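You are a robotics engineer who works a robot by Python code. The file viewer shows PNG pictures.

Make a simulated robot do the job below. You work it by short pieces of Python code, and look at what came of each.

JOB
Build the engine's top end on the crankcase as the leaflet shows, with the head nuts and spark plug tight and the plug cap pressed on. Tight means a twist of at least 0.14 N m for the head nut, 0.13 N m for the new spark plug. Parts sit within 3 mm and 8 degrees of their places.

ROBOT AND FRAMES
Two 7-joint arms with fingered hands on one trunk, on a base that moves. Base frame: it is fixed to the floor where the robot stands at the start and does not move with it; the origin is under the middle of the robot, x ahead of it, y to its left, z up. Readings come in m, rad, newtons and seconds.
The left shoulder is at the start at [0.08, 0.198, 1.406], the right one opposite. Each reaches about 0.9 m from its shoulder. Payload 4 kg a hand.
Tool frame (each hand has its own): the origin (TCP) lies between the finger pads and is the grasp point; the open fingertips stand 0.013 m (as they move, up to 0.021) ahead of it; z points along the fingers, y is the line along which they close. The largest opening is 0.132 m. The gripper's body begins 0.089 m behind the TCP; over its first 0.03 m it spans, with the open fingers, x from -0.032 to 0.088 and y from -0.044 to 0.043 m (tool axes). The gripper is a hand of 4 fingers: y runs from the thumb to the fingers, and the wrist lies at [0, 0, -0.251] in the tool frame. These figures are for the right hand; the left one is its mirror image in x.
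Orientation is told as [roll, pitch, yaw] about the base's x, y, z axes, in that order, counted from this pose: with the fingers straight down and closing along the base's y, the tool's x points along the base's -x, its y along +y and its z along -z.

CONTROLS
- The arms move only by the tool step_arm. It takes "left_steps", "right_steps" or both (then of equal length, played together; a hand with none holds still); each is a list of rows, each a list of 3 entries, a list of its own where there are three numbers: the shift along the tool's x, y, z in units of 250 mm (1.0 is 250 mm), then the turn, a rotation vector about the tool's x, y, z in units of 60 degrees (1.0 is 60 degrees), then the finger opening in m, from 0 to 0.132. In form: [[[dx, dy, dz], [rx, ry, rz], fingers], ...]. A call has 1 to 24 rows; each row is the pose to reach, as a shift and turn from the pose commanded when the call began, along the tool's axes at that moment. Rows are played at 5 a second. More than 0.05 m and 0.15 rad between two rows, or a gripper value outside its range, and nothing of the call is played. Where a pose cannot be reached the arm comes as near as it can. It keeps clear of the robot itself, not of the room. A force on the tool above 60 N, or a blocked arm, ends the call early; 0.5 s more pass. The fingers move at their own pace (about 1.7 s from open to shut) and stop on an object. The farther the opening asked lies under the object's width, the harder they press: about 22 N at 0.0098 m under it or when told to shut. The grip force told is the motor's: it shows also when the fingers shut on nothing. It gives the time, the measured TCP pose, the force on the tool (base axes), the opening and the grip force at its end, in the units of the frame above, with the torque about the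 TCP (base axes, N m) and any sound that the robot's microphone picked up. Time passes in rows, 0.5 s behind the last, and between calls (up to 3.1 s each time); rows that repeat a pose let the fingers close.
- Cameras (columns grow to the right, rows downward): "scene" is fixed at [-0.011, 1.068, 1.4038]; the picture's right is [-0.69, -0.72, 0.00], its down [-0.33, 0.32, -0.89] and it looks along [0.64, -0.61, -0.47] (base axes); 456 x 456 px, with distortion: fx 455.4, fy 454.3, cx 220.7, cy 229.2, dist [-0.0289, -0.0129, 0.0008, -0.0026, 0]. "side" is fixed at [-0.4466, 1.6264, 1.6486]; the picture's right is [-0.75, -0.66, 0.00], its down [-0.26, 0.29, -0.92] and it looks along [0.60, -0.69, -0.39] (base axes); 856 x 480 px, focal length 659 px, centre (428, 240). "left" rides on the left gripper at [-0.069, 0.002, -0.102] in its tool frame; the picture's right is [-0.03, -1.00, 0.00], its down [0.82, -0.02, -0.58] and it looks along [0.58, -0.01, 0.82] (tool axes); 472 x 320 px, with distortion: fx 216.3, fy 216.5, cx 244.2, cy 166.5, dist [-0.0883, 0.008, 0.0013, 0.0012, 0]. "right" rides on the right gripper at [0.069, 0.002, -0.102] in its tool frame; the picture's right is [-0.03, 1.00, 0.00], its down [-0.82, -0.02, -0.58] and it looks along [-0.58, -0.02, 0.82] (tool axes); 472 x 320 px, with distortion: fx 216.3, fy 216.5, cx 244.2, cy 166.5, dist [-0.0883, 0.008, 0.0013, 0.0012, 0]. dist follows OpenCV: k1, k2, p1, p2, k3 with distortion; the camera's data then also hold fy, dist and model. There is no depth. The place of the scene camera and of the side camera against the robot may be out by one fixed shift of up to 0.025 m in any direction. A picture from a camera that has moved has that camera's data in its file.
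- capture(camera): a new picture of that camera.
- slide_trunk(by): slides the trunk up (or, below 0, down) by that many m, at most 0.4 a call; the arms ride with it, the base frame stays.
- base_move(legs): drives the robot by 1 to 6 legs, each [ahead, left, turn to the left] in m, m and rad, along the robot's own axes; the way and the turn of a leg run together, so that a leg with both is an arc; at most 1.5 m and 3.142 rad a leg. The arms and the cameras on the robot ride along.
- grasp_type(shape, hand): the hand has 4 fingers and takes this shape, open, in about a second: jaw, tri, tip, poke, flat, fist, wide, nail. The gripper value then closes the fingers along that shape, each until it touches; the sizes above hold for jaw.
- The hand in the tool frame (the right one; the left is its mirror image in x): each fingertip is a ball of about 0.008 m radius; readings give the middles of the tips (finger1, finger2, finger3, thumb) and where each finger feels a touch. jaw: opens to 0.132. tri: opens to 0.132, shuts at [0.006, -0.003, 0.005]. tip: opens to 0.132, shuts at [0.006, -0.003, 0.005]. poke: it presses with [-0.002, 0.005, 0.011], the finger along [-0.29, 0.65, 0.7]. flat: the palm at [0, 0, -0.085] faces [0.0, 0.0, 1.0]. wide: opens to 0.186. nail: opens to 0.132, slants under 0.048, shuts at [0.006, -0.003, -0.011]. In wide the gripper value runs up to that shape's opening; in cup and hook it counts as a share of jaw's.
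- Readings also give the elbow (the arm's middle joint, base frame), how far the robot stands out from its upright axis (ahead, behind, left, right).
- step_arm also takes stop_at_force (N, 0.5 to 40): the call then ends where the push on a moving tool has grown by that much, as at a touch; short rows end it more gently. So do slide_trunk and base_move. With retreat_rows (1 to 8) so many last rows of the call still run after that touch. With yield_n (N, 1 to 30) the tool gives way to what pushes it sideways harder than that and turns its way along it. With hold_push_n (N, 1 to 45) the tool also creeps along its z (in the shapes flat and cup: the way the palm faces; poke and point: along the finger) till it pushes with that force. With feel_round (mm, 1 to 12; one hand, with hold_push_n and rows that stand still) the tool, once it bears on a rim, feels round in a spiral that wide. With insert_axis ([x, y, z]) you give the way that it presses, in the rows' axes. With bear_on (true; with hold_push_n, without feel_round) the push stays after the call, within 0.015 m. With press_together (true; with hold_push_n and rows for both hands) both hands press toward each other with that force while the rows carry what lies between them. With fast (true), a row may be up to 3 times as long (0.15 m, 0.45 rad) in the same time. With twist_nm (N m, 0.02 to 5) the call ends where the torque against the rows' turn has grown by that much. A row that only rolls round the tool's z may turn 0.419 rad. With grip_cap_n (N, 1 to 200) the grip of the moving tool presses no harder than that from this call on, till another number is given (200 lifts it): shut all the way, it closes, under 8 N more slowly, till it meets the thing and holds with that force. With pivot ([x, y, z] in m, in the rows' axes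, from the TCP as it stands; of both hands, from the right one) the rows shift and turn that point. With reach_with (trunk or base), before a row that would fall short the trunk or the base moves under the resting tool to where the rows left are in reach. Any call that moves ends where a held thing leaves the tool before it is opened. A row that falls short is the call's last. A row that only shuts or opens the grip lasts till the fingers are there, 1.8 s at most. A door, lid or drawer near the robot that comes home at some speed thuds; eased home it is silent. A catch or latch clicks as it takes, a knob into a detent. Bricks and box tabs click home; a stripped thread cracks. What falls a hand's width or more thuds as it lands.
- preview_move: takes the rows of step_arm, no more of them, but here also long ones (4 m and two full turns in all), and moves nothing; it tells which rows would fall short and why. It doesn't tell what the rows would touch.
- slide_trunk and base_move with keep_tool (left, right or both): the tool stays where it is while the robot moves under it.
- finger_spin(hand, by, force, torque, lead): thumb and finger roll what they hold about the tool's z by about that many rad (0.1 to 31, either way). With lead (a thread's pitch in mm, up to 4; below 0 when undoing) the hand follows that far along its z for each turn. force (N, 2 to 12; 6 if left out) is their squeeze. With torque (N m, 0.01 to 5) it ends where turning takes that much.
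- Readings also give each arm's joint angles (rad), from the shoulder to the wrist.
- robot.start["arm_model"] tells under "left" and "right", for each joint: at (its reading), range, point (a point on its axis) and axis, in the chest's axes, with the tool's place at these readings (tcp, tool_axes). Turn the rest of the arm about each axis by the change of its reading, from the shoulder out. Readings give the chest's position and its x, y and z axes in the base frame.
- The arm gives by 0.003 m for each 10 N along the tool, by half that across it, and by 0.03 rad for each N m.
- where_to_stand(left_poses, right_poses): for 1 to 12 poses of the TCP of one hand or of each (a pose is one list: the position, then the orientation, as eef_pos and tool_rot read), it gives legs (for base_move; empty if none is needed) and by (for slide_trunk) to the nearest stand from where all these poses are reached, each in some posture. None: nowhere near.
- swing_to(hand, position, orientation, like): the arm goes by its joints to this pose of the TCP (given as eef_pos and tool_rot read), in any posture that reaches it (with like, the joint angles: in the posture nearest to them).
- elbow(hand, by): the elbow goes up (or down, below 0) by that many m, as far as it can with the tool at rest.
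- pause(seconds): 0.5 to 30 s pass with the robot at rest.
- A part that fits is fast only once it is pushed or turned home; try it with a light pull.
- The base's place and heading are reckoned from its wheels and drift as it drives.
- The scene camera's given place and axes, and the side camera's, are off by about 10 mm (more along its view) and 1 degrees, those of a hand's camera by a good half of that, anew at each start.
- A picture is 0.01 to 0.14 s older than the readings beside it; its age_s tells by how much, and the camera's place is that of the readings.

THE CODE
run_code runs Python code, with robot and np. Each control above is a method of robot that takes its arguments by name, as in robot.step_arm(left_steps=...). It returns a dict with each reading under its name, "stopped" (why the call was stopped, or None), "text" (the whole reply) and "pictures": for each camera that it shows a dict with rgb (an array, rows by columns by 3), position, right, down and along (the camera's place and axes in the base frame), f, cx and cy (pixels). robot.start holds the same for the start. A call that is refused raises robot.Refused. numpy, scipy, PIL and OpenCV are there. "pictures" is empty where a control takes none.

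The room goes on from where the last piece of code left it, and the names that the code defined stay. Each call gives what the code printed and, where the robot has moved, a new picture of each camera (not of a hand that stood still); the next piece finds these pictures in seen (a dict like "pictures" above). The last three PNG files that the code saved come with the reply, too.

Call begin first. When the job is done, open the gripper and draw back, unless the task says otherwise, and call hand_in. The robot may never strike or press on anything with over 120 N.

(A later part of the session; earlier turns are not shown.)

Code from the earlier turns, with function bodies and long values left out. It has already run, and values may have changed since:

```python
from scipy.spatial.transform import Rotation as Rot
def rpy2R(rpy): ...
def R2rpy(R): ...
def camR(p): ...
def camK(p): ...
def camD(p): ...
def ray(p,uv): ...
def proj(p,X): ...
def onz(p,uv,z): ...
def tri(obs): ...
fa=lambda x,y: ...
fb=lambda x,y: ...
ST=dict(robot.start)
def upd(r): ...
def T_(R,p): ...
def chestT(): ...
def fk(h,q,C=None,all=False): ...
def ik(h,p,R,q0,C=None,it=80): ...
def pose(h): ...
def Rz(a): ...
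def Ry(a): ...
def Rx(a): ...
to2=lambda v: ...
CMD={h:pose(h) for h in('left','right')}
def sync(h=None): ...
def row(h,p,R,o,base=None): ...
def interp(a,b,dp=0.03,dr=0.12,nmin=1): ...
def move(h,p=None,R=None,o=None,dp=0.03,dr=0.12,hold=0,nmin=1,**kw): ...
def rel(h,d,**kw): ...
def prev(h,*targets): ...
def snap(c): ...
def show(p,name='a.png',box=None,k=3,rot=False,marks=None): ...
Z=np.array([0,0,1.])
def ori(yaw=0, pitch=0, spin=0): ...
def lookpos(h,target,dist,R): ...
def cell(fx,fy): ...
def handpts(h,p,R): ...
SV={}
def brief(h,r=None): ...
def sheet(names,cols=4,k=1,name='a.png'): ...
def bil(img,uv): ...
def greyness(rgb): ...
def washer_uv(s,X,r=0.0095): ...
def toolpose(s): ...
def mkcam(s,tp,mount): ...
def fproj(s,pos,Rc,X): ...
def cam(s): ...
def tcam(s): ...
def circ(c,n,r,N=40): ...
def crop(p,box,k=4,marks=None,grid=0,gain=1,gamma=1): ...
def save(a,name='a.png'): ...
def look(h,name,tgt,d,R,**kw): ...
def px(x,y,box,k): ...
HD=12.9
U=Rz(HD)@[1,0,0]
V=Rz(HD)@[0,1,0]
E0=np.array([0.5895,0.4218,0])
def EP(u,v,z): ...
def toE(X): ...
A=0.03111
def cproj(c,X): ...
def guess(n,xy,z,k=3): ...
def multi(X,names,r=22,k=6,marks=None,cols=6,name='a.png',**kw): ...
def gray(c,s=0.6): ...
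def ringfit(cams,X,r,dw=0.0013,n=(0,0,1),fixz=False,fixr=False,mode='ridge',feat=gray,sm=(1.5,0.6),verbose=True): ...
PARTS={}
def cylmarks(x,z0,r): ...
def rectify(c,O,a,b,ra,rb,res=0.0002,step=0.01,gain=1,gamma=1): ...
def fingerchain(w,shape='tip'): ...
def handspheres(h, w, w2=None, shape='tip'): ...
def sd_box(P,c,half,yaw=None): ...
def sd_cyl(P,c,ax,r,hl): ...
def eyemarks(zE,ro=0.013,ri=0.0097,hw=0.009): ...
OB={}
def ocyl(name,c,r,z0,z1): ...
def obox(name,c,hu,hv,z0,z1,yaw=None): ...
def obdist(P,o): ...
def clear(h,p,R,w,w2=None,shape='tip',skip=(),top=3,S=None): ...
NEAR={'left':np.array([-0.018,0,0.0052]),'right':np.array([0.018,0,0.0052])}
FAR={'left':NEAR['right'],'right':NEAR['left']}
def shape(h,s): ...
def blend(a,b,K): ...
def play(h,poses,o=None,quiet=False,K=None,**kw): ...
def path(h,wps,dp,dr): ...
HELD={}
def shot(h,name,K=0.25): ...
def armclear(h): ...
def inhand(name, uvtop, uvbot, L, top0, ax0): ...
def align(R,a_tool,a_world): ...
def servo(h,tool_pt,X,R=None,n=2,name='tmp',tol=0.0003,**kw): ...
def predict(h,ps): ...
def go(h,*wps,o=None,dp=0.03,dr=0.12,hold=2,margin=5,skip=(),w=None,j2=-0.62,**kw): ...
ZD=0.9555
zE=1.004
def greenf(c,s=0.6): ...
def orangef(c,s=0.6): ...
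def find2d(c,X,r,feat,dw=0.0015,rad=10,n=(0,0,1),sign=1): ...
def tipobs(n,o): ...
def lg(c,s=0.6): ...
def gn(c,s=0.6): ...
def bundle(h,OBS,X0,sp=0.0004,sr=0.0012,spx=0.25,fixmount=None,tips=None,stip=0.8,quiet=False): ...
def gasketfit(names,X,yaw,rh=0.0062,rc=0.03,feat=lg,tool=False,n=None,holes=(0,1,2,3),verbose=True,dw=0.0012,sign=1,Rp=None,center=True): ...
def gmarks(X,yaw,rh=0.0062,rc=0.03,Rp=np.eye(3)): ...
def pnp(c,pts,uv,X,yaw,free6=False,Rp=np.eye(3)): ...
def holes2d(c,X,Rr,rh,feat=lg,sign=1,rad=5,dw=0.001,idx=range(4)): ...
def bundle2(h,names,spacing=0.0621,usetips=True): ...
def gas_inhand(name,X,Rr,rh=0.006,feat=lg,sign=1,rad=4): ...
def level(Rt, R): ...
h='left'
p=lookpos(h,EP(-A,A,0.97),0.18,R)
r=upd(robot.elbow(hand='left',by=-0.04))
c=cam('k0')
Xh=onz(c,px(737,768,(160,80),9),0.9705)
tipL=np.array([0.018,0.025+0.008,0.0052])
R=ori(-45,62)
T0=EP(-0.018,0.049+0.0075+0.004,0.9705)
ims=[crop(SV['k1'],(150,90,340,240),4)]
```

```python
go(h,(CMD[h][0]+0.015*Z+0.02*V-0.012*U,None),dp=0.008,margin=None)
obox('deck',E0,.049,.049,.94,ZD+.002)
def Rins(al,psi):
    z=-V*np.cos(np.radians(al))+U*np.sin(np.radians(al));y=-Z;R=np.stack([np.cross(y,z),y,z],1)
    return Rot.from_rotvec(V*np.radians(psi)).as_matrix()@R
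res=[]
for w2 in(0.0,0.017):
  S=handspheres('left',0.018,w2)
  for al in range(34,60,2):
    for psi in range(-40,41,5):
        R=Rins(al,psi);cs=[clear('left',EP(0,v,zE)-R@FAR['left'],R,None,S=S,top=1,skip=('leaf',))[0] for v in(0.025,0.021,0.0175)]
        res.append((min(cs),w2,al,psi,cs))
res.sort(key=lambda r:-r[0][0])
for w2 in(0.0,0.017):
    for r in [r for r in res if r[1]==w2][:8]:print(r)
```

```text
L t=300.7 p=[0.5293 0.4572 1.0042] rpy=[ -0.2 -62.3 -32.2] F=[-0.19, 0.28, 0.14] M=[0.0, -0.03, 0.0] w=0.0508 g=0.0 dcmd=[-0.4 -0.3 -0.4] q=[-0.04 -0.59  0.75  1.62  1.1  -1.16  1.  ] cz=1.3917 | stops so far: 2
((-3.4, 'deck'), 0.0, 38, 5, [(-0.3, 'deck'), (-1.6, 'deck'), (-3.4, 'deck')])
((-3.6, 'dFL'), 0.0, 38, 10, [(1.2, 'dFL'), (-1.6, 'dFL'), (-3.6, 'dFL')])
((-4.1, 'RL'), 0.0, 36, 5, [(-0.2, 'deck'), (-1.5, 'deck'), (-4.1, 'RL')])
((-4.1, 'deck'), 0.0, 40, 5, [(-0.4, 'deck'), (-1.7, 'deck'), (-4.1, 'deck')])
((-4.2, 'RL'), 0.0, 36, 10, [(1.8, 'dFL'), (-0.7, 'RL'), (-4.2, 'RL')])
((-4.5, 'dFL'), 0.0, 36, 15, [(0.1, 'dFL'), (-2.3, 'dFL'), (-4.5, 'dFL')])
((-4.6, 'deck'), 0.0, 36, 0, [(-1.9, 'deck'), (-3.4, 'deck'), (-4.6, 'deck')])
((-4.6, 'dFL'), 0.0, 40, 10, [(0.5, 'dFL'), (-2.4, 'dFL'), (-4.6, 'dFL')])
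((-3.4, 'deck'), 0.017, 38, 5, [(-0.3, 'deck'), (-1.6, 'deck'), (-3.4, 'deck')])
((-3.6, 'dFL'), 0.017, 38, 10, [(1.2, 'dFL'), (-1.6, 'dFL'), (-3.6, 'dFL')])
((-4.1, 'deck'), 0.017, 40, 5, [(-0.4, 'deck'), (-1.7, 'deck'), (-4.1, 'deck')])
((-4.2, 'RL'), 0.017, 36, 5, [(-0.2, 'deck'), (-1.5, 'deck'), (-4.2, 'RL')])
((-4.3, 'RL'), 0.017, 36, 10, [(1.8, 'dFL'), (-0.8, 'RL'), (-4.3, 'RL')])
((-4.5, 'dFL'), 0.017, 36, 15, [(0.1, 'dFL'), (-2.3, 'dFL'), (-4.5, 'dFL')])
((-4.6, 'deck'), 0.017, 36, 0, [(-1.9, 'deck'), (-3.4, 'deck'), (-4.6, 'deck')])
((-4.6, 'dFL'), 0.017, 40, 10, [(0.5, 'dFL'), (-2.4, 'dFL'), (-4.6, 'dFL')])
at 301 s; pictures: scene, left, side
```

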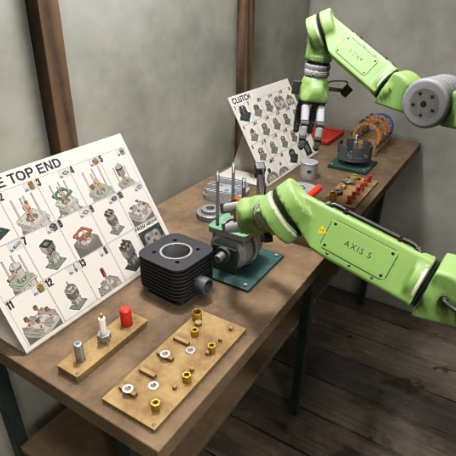

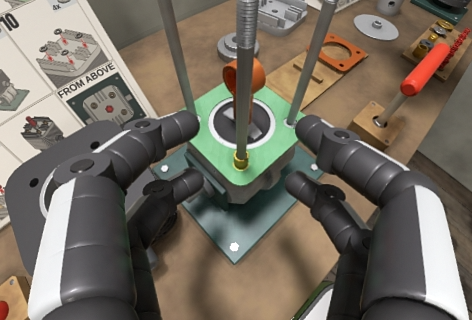

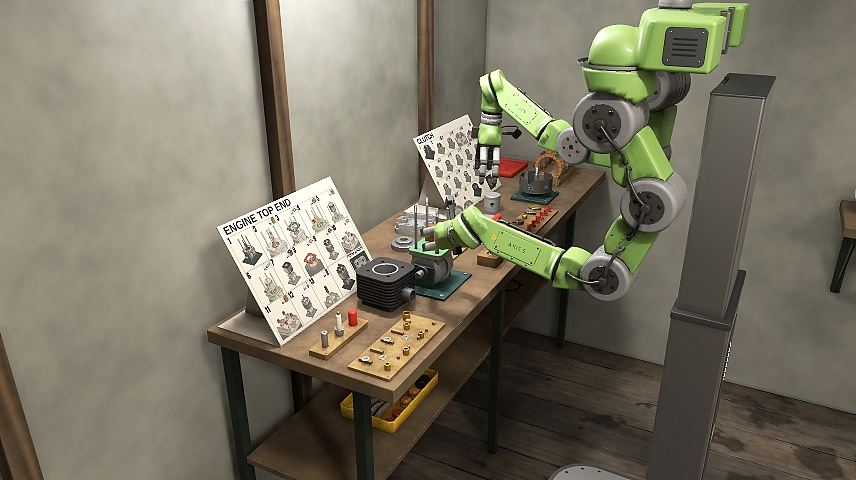

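```python
keys=['FL','FR','RL','RR','dFL','dRR','deck','eye','rod','case','shaft','plate','table','cyl']
def fastclear(P,rad,keys):
    d=[(obdist(P,OB[k])-rad).min() for k in keys];i=int(np.argmin(d));return round(d[i]*1000,1),keys[i]
S=handspheres('left',0.018,0.0)
Sn=handspheres('left',0.0,0.018)
out={}
for nm_,SS,pt in(('far',S,FAR['left']),('near',Sn,NEAR['left'])):
  for vs in((0.024,0.020,0.0168),(0.0205,0.0165)):
    res=[]
    for al in range(-130,131,4):
        for psi in range(-180,180,6):
            R=Rins(al,psi)
            if R[2,2]>0.25:continue
            P0_=(SS[:,:3]-pt)@R.T;best=(99,'')
            for v in vs:
                best=min(best,fastclear(P0_+EP(0,v,zE),SS[:,3],keys))
                if best[0]<-2:break
            res.append((best,al,psi,toE(E0-R[:,2]).round(2)))
    res.sort(key=lambda r:-r[0][0]);out[nm_,vs]=res;print(nm_,vs)
    for r in res[:14]:print('  ',r)
```

```text
far (0.024, 0.02, 0.0168)
   ((np.float64(-0.3), 'RL'), 110, 120, array([ 0.47, -0.34,  0.81]))
   ((np.float64(-0.4), 'FL'), -30, -180, array([-0.5 ,  0.87,  0.  ]))
   ((np.float64(-0.6), 'deck'), 102, 174, array([ 0.97, -0.21,  0.1 ]))
   ((np.float64(-0.6), 'FL'), 114, 60, array([-0.46, -0.41,  0.79]))
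   ((np.float64(-0.7), 'RL'), 102, 168, array([ 0.96, -0.21,  0.2 ]))
   ((np.float64(-0.8), 'FL'), 114, 66, array([-0.37, -0.41,  0.83]))
   ((np.float64(-0.9), 'deck'), -34, -180, array([-0.56,  0.83,  0.  ]))
   ((np.float64(-0.9), 'RL'), 106, 114, array([ 0.39, -0.28,  0.88]))
   ((np.float64(-0.9), 'RL'), 106, 120, array([ 0.48, -0.28,  0.83]))
   ((np.float64(-0.9), 'RL'), 110, 114, array([ 0.38, -0.34,  0.86]))
   ((np.float64(-0.9), 'FL'), 114, 72, array([-0.28, -0.41,  0.87]))
   ((np.float64(-1.0), 'dFL'), -38, -174, array([-0.61,  0.79,  0.06]))
   ((np.float64(-1.0), 'FL'), 106, 12, array([-0.94, -0.28,  0.2 ]))
   ((np.float64(-1.0), 'FR'), 118, 60, array([-0.44, -0.47,  0.76]))
far (0.0205, 0.0165)
   ((np.float64(0.5), 'eye'), 98, 162, array([ 0.94, -0.14,  0.31]))
   ((np.float64(0.5), 'eye'), 98, 168, array([ 0.97, -0.14,  0.21]))
   ((np.float64(0.5), 'eye'), 102, 12, array([-0.96, -0.21,  0.2 ]))
   ((np.float64(0.5), 'eye'), 102, 60, array([-0.49, -0.21,  0.85]))
   ((np.float64(0.5), 'eye'), 102, 66, array([-0.4 , -0.21,  0.89]))
   ((np.float64(0.5), 'eye'), 102, 72, array([-0.3 , -0.21,  0.93]))
   ((np.float64(0.5), 'eye'), 102, 108, array([ 0.3 , -0.21,  0.93]))
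   ((np.float64(0.5), 'eye'), 102, 114, array([ 0.4 , -0.21,  0.89]))
   ((np.float64(0.5), 'eye'), 102, 120, array([ 0.49, -0.21,  0.85]))
   ((np.float64(0.5), 'eye'), 102, 168, array([ 0.96, -0.21,  0.2 ]))
   ((np.float64(0.5), 'eye'), 106, 60, array([-0.48, -0.28,  0.83]))
   ((np.float64(0.5), 'eye'), 106, 66, array([-0.39, -0.28,  0.88]))
   ((np.float64(0.5), 'eye'), 106, 72, array([-0.3 , -0.28,  0.91]))
   ((np.float64(0.5), 'eye'), 106, 114, array([ 0.39, -0.28,  0.88]))
near (0.024, 0.02, 0.0168)
   ((np.float64(-0.3), 'FL'), -110, -120, array([-0.47, -0.34,  0.81]))
   ((np.float64(-0.3), 'deck'), 38, 174, array([0.61, 0.79, 0.06]))
   ((np.float64(-0.4), 'RL'), 30, -180, array([ 0.5 ,  0.87, -0.  ]))
   ((np.float64(-0.6), 'RL'), -114, -60, array([ 0.46, -0.41,  0.79]))
   ((np.float64(-0.6), 'deck'), -102, -174, array([-0.97, -0.21,  0.1 ]))
   ((np.float64(-0.7), 'FL'), -102, -168, array([-0.96, -0.21,  0.2 ]))
   ((np.float64(-0.8), 'RL'), -114, -66, array([ 0.37, -0.41,  0.83]))
   ((np.float64(-0.9), 'RL'), -114, -72, array([ 0.28, -0.41,  0.87]))
   ((np.float64(-0.9), 'FL'), -110, -114, array([-0.38, -0.34,  0.86]))
   ((np.float64(-0.9), 'FL'), -106, -120, array([-0.48, -0.28,  0.83]))
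   ((np.float64(-0.9), 'FL'), -106, -114, array([-0.39, -0.28,  0.88]))
   ((np.float64(-0.9), 'RL'), -102, -12, array([ 0.96, -0.21,  0.2 ]))
   ((np.float64(-0.9), 'deck'), 34, -180, array([ 0.56,  0.83, -0.  ]))
   ((np.float64(-1.0), 'RR'), -118, -60, array([ 0.44, -0.47,  0.76]))
near (0.0205, 0.0165)
   ((np.float64(0.5), 'eye'), -106, -120, array([-0.48, -0.28,  0.83]))
   ((np.float64(0.5), 'eye'), -106, -114, array([-0.39, -0.28,  0.88]))
   ((np.float64(0.5), 'eye'), -106, -72, array([ 0.3 , -0.28,  0.91]))
   ((np.float64(0.5), 'eye'), -106, -66, array([ 0.39, -0.28,  0.88]))
   ((np.float64(0.5), 'eye'), -106, -60, array([ 0.48, -0.28,  0.83]))
   ((np.float64(0.5), 'eye'), -102, -168, array([-0.96, -0.21,  0.2 ]))
   ((np.float64(0.5), 'eye'), -102, -120, array([-0.49, -0.21,  0.85]))
   ((np.float64(0.5), 'eye'), -102, -114, array([-0.4 , -0.21,  0.89]))
   ((np.float64(0.5), 'eye'), -102, -108, array([-0.3 , -0.21,  0.93]))
   ((np.float64(0.5), 'eye'), -102, -72, array([ 0.3 , -0.21,  0.93]))
   ((np.float64(0.5), 'eye'), -102, -66, array([ 0.4 , -0.21,  0.89]))
   ((np.float64(0.5), 'eye'), -102, -60, array([ 0.49, -0.21,  0.85]))
   ((np.float64(0.5), 'eye'), -102, -12, array([ 0.96, -0.21,  0.2 ]))
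   ((np.float64(0.5), 'eye'), -98, -168, array([-0.97, -0.14,  0.21]))
at 301 s; pictures: none, as the robot has not moved
```

```python
h='left';R=ori(0,20)
PL=PARTS['plug']
go(h,([0.53,0.56,1.04],ori(-35,45)),([0.56,0.72,1.02],ori(-10,25)),(np.r_[PL[:2],0.965]-R@FAR[h],R),o=0.03,hold=3);shot(h,'s0')
go(h,(np.r_[PL[:2],0.94]-0.05*U-ori(0,60)@FAR[h],ori(0,60)),hold=3);shot(h,'s1')
sheet([crop(SV[n],(130,40,360,240),4,grid=20) for n in('s0','s1')],cols=2)
```

```text
pred q [ 0.32  0.12  0.87  0.86  0.68 -1.83  1.87] err 0.0
L t=304.2 p=[0.57   0.7881 0.9771] rpy=[  0.6 -19.9  13.1] F=[0.2, 0.59, -0.07] M=[-0.03, -0.01, -0.03] w=0.03 g=0.0 dcmd=[-4.1  0.5  1.1] q=[ 0.31  0.09  0.93  0.84  0.66 -1.83  1.88] cz=1.3918 | stops so far: 2
L t=306.0 p=[0.5164 0.7755 0.958 ] rpy=[ -0.1 -60.1  13.1] F=[0.45, 0.41, 0.0] M=[-0.04, -0.01, -0.01] w=0.03 g=0.0 dcmd=[ 1.4  1.4 -0.2] q=[ 0.5  -0.48  0.72  1.43  0.84 -0.9   1.1 ] cz=1.3918 | stops so far: 2
at 306 s; pictures: scene, left, side, a.png
```

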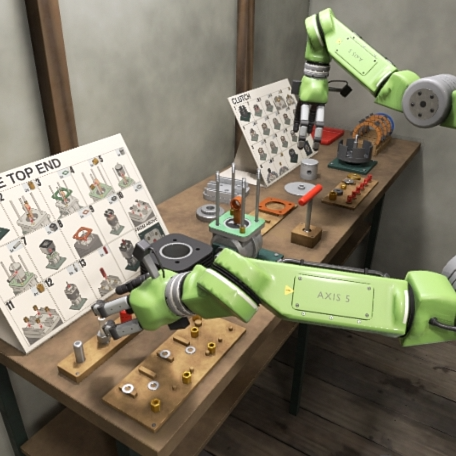

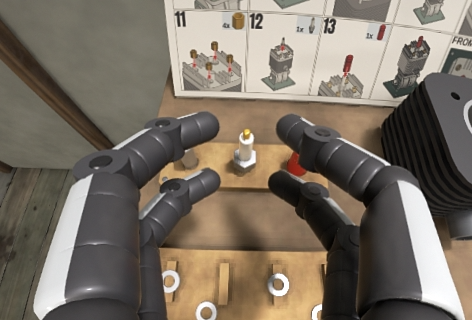

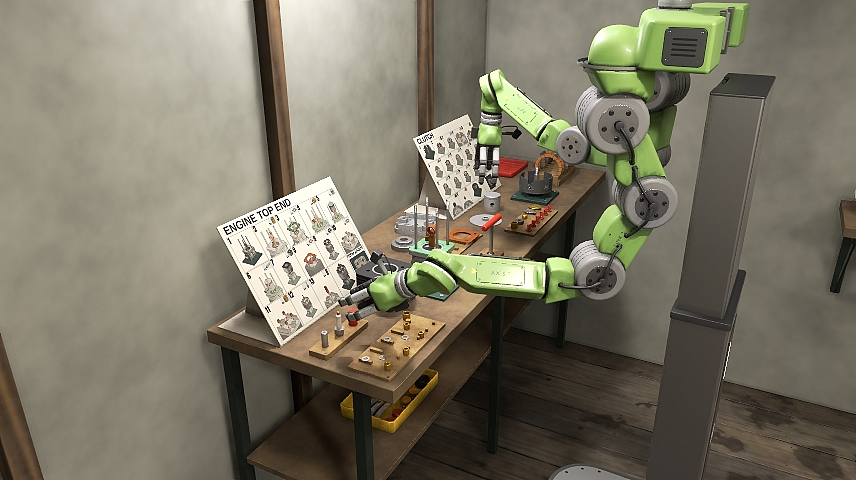

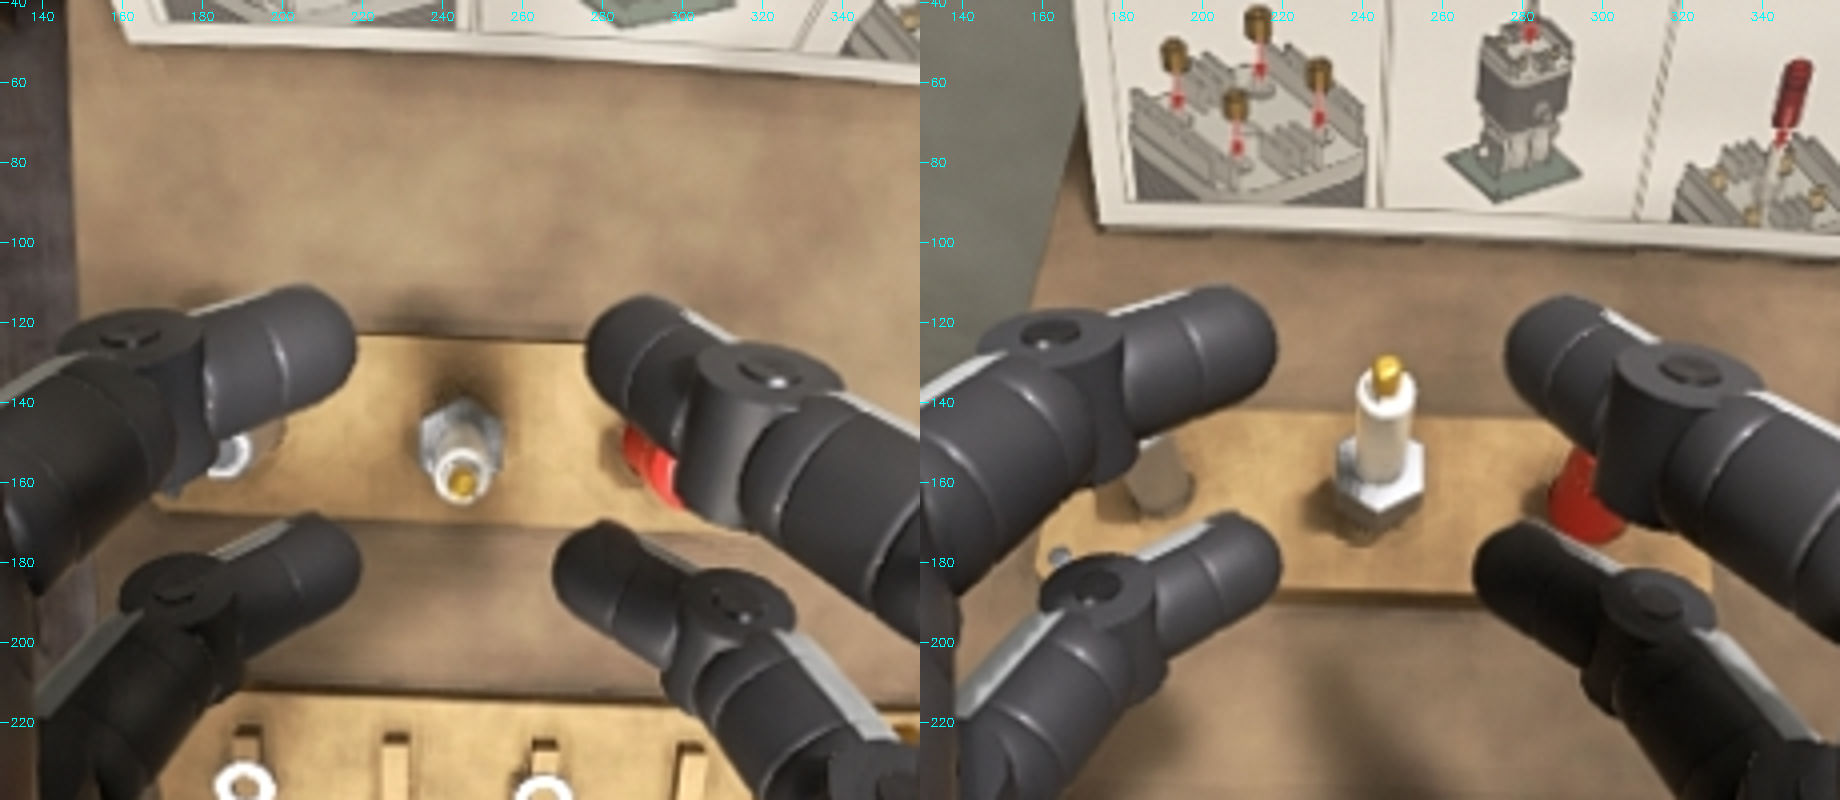

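```python
def sideview(n,X,zr,hw=0.02,res=0.0001,**kw):
    c=cam(n);d=(np.array(X)-c['position'])*[1,1,0];d/=np.linalg.norm(d);a=np.cross(d,Z)
    print(n,'elev',np.degrees(np.arcsin((c['position']-X)[2]/np.linalg.norm(c['position']-X))).round(0))
    return rectify(c,np.array(X)*[1,1,0],a,-Z,(-hw,hw),(-zr[1],-zr[0]),res,**kw)
ims=[sideview(n,PARTS[k],(0.845,0.93)) for k,n in(('plug','cal7'),('plug','cal9'),('plug','s1'),('pin','cal7'),('cap','cal9'))]
sheet(ims,cols=5)
for n in('s0','s1'):pass
X,e=tri([(cam('s0'),px(461,484,(130,40),4)),(cam('s1'),px(1388-920,366,(130,40),4)),(cam('plugb'),px(737,467,(0,0),3)),(cam('brd1'),px(714,25,(0,0),3))]);print(X,e)
```

```text
cal7 elev 31.0
cal9 elev 32.0
s1 elev 56.0
cal7 elev 33.0
cal9 elev 36.0
[0.5594 0.784  0.923 ] [0.0002, 0.0007, 0.0001, 0.0005]
at 306 s; pictures: a.png
```

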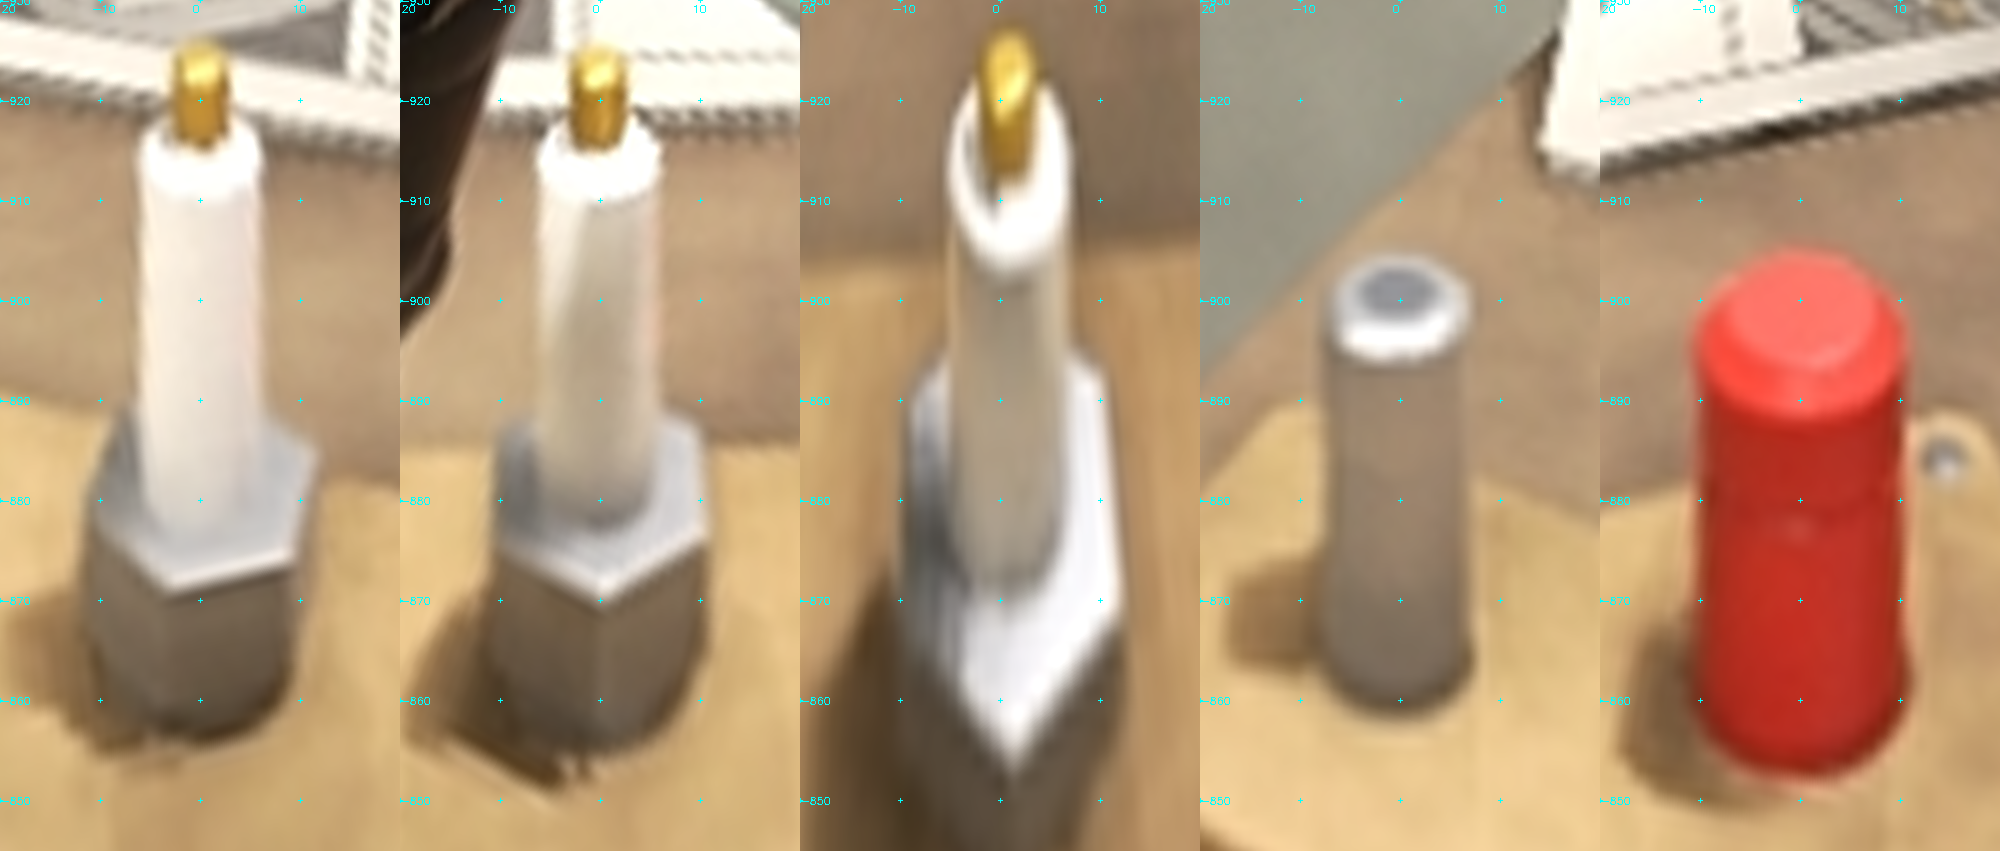

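```python
PL=np.array([0.5593,0.7841,0.924]);obox('plugboard',PL,.025,.083,.85,.864);ocyl('plug',PL,.007,.88,.924);ocyl('plughex',PL,.012,.864,.881)
R=ori(0,20,-180);gp=np.r_[PL[:2],0.906]
go(h,([0.53,0.775,0.99],ori(0,20)),([0.53,0.775,0.99],ori(0,20,-90)),([0.53,0.775,0.99],R),(gp+0.04*Z-R@NEAR[h],R),o=0.022,hold=3)
servo(h,NEAR[h],gp+0.028*Z,R,name='s2')
def plugmarks(top,a,hexyaw=None):
    # top: terminal top centre, a: axis toward the thread
    return np.concatenate([circ(top+a*d,a,r,n) for d,r,n in((0,.003,12),(.009,.006,24),(.0435,.006,24),(.044,.0115,36),(.060,.0095,36),(.072,.007,24))])
c=cam('s2');save(crop(c,(200,60,290,160),12,cproj(c,plugmarks(PL,-Z))))
```

```text
Traceback (most recent call last):
  File "code77", line 4, in <module>
    go(h,([0.53,0.775,0.99],ori(0,20)),([0.53,0.775,0.99],ori(0,20,-90)),([0.53,0.775,0.99],R),(gp+0.04*Z-R@NEAR[h],R),o=0.022,hold=3)
    ~~^^^^^^^^^^^^^^^^^^^^^^^^^^^^^^^^^^^^^^^^^^^^^^^^^^^^^^^^^^^^^^^^^^^^^^^^^^^^^^^^^^^^^^^^^^^^^^^^^^^^^^^^^^^^^^^^^^^^^^^^^^^^^^^^
  File "code39", line 20, in go
    if h+' hand would fall short' in r: raise RuntimeError(r['text'].split('\n')[0])
                                        ^^^^^^^^^^^^^^^^^^^^^^^^^^^^^^^^^^^^^^^^^^^^
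RuntimeError: left hand would fall short: row 17, 18 (row 17: joint 7 at its end (1 is at the shoulder); short by 0.0 m and 1.972 rad; another posture of the arm reaches the last pose; with reach_with the robot looks for a place from which the rows are in reach)
at 306 s; pictures: scene, side
```

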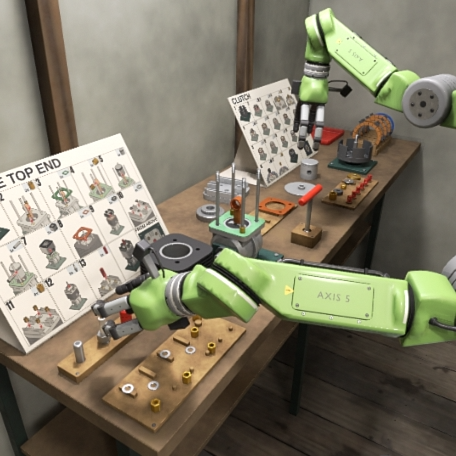

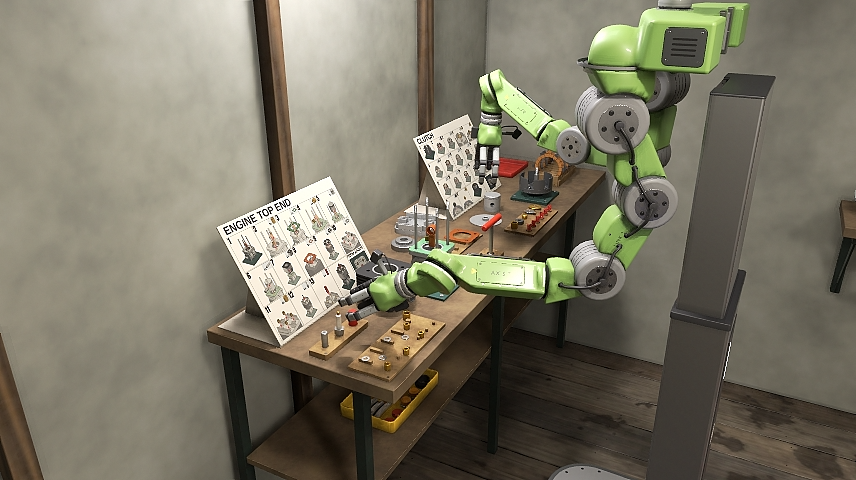

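```python
go(h,([0.53,0.775,0.99],ori(0,20)),([0.53,0.775,0.99],ori(0,20,-90)),o=0.022)
go(h,([0.53,0.775,0.99],R),(gp+0.04*Z-R@NEAR[h],R),hold=3)
servo(h,NEAR[h],gp+0.028*Z,R,name='s2')
def plugmarks(top,a,hexyaw=None):
    # top: terminal top centre, a: axis toward the thread
    return np.concatenate([circ(top+a*d,a,r,n) for d,r,n in((0,.003,12),(.009,.006,24),(.0435,.006,24),(.044,.0115,36),(.060,.0095,36),(.072,.007,24))])
c=cam('s2');save(crop(c,(200,30,290,140),12,cproj(c,plugmarks(PL,-Z))))
```

```text
L t=310.5 p=[0.5309 0.7762 0.9903] rpy=[ 20.2  -0.1 -77.3] F=[0.02, -0.09, -0.52] M=[-0.01, -0.02, 0.01] w=0.0227 g=0.1 dcmd=[0.9 1.2 0.3] q=[ 0.34 -0.06  0.93  1.09  0.77 -1.99  0.36] cz=1.3918 | stops so far: 2
L t=314.6 p=[0.572  0.787  0.9545] rpy=[  -0.2   19.8 -167. ] F=[0.72, 0.19, -0.43] M=[-0.01, 0.02, 0.02] w=0.0227 g=0.0 dcmd=[-2.1 -0.5 -2.5] q=[ 0.31  0.19  0.62  1.06  0.68 -1.86 -1.25] cz=1.3918 | stops so far: 2
servo err est [ 0.4 -0.1  0.1] meas [ 0.8 -0.2  0.3] F [-0.5, -0.6, -0.1]
at 316 s; pictures: scene, left, side, a.png
```

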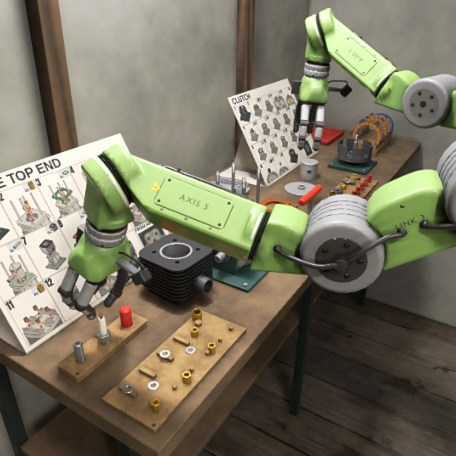

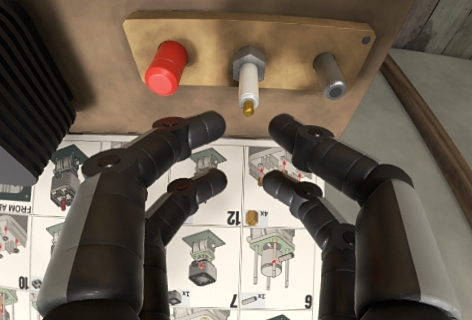

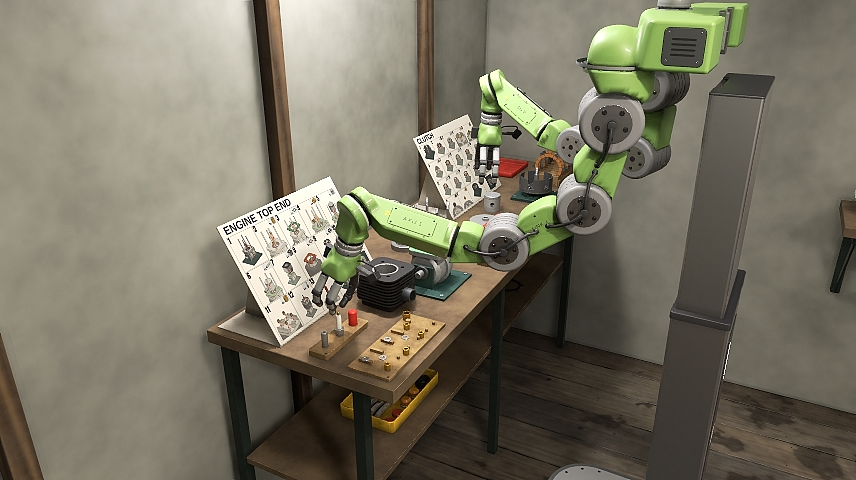

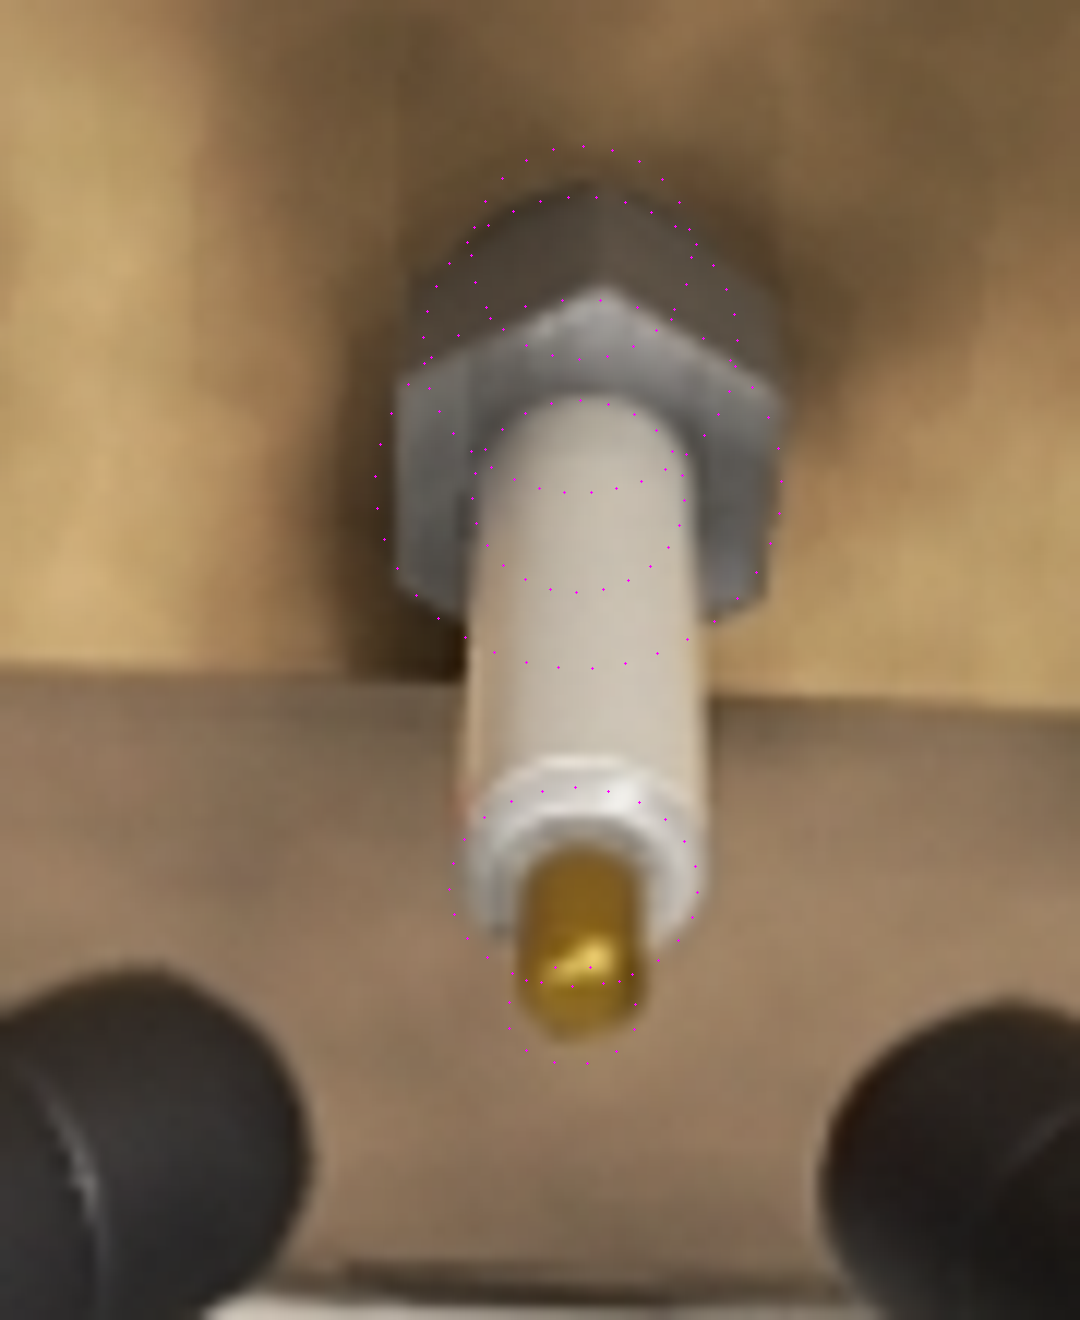

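```python
PL=PL-0.0007*U+0.0004*V;gp=np.r_[PL[:2],0.904]
go(h,(gp-R@NEAR[h],R),dp=0.005,margin=2,skip=('plug',),stop_at_force=4);shot(h,'s3')
play(h,[CMD[h]]*3,0.016,quiet=True);play(h,[CMD[h]]*7,0.0,grip_cap_n=14);shot(h,'s4');print(ST['left_fingertips'])
PLUGPICK=CMD[h]
go(h,(CMD[h][0]+0.03*Z,None),dp=0.004,margin=None,stop_at_force=5);shot(h,'s5')
sheet([crop(cam(n),(205,50,285,170),8,cproj(cam(n),plugmarks(PL+dz*Z,-Z))) for n,dz in(('s3',0),('s4',0),('s5',.03))],cols=3)
```

```text
L t=318.3 p=[0.5733 0.7882 0.9159] rpy=[  -0.1   19.8 -167.3] F=[0.17, -0.02, 0.06] M=[-0.02, 0.01, 0.0] w=0.0227 g=0.0 dcmd=[0.  0.5 0.9] q=[ 0.31  0.21  0.54  1.02  0.63 -1.73 -1.33] cz=1.3918 | stops so far: 2
L t=321.3 p=[0.5731 0.7884 0.9157] rpy=[   0.    19.8 -167.3] F=[-0.12, -0.05, 0.17] M=[0.0, -0.01, 0.01] w=0.0054 g=13.9 dcmd=[-0.3  0.9  0.2] q=[ 0.31  0.21  0.54  1.02  0.63 -1.73 -1.33] cz=1.3918 | left_touch: [[-0.0182, 0.0054, 0.005], None, None, [-0.0181, -0.0069, 0.0046]] | stops so far: 2
[[-0.0185, 0.0102, 0.0045], [0.018, 0.005, 0.0041], [0.0175, -0.0056, 0.0047], [-0.0181, -0.0119, 0.0048]]
L t=323.5 p=[0.5737 0.7875 0.9448] rpy=[   0.    19.8 -167.3] F=[-0.2, 0.18, -0.46] M=[-0.02, -0.01, 0.0] w=0.0053 g=13.7 dcmd=[ 0.2  0.2 -0.8] q=[ 0.31  0.2   0.6   1.04  0.67 -1.83 -1.28] cz=1.3918 | left_touch: [[-0.0181, 0.0049, 0.0047], None, None, [-0.0182, -0.0069, 0.0055]] | stops so far: 2
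at 324 s; pictures: scene, left, side, a.png
```

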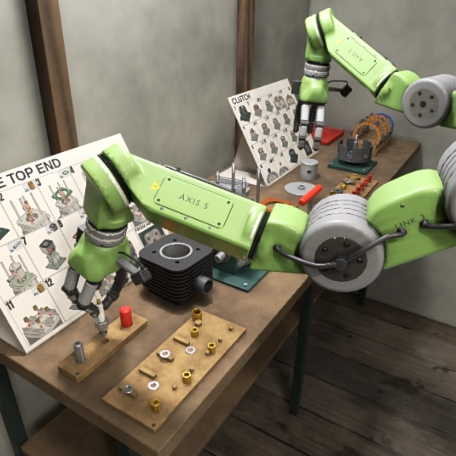

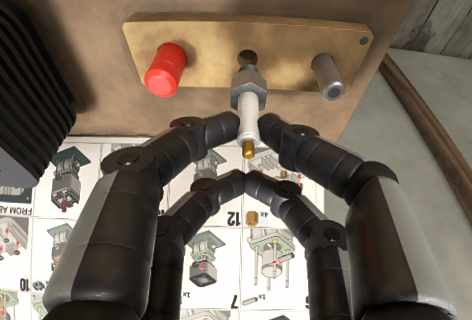

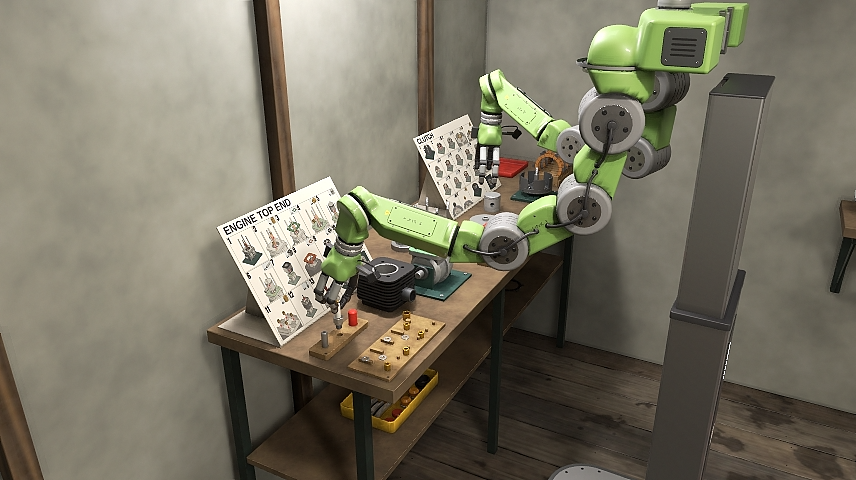

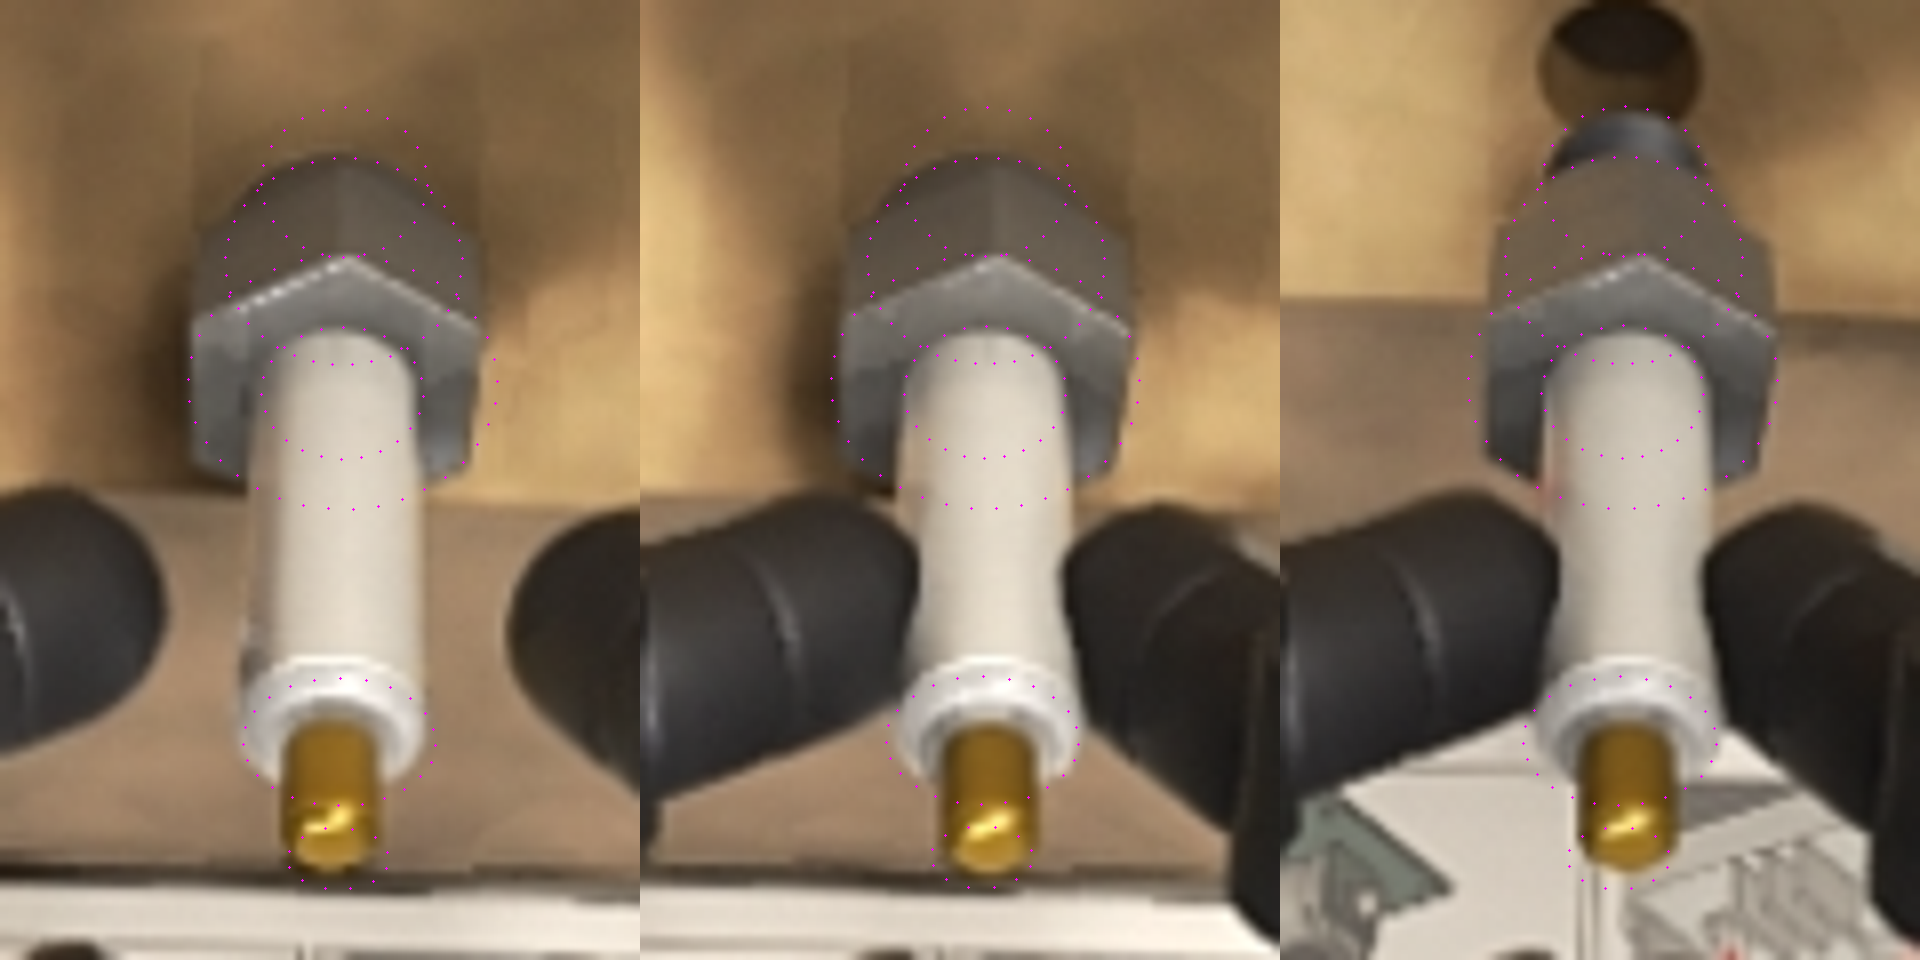

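```python
c=cam('s4');ap=c['tp'][1].T@-Z;ptop=c['tp'][1].T@(PL-c['tp'][0])+[0,-0.0003,0];print(ap,ptop)
OB.pop('plug');OB.pop('plughex')
def frame(a_tool,a_world,y_world):
    def B(a,y): a=np.array(a,float)/np.linalg.norm(a);y=np.array(y,float);y=y-a*(y@a);y/=np.linalg.norm(y);return np.stack([np.cross(y,a),y,a],1)
    return B(a_world,y_world)@B(a_tool,[0,1,0]).T
HELD['left']=np.array([np.r_[ptop+ap*d,r] for d,r in((.004,.004),(.048,.012),(.056,.011),(.066,.007))])
ptip=ptop+0.072*ap
Ri=frame(ap,-V,Z);print(np.degrees(R2rpy(Ri)))
Pm=EP(0,0.10,1.13)
wps=[(CMD[h][0]+0.09*Z,None),(Pm-Ri@ptip,Ri)]
Q,e=predict(h,path(h,wps,.03,.12));print(Q.round(2),e)
```

```text
[-0.3394  0.0006  0.9406] [-0.0115 -0.0007 -0.0131]
[  89.969     0.0112 -147.258 ]
[[ 0.31  0.2   0.66  1.05  0.72 -1.92 -1.22]
 [ 0.31  0.2   0.72  1.06  0.77 -2.02 -1.17]
 [ 0.31  0.21  0.78  1.05  0.82 -2.11 -1.11]
 [ 0.34  0.2   0.82  1.02  0.96 -2.16 -1.05]
 [ 0.37  0.19  0.86  0.99  1.1  -2.2  -0.99]
 [ 0.39  0.18  0.89  0.95  1.23 -2.22 -0.94]
 [ 0.41  0.17  0.92  0.92  1.35 -2.24 -0.9 ]
 [ 0.44  0.15  0.94  0.89  1.46 -2.24 -0.87]
 [ 0.45  0.14  0.96  0.86  1.56 -2.24 -0.84]
 [ 0.47  0.12  0.97  0.84  1.66 -2.23 -0.82]
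 [ 0.48  0.1   0.97  0.82  1.76 -2.21 -0.8 ]
 [ 0.48  0.08  0.97  0.81  1.85 -2.19 -0.79]
 [ 0.48  0.05  0.97  0.8   1.93 -2.16 -0.79]
 [ 0.48  0.03  0.96  0.79  2.01 -2.13 -0.79]
 [ 0.47  0.    0.95  0.79  2.09 -2.09 -0.8 ]
 [ 0.45 -0.03  0.94  0.79  2.16 -2.04 -0.81]
 [ 0.43 -0.06  0.92  0.79  2.24 -2.   -0.83]] 5.701150013087162e-06
at 324 s; pictures: none, as the robot has not moved
```

```python
go(h,*wps,hold=3,skip=('plugboard',));shot(h,'s6');upd(robot.pause(seconds=6));shot(h,'s7',K=0);print(armclear(h))
sheet([crop(SV[n],(205,50,285,170),8,cproj(tcam(n),plugmarks(ptop,ap))) for n in('s5','s6','s7')],cols=3)
```

```text
pred q [ 0.43 -0.06  0.92  0.79  2.24 -2.   -0.83] err 0.0
L t=328.4 p=[0.5669 0.5835 1.1316] rpy=[  90.    -0.1 -147.1] F=[0.1, -0.1, -0.48] M=[0.05, 0.02, -0.01] w=0.0057 g=13.9 dcmd=[-0.9 -1.2  0.9] q=[ 0.43 -0.07  0.95  0.77  2.23 -1.99 -0.84] cz=1.3918 | left_touch: [[-0.0177, 0.0064, 0.0049], None, None, [-0.0179, -0.0063, 0.0044]] | stops so far: 2
[(204, 'n2'), (205, 'pin')]
at 334 s; pictures: scene, left, side, a.png
```

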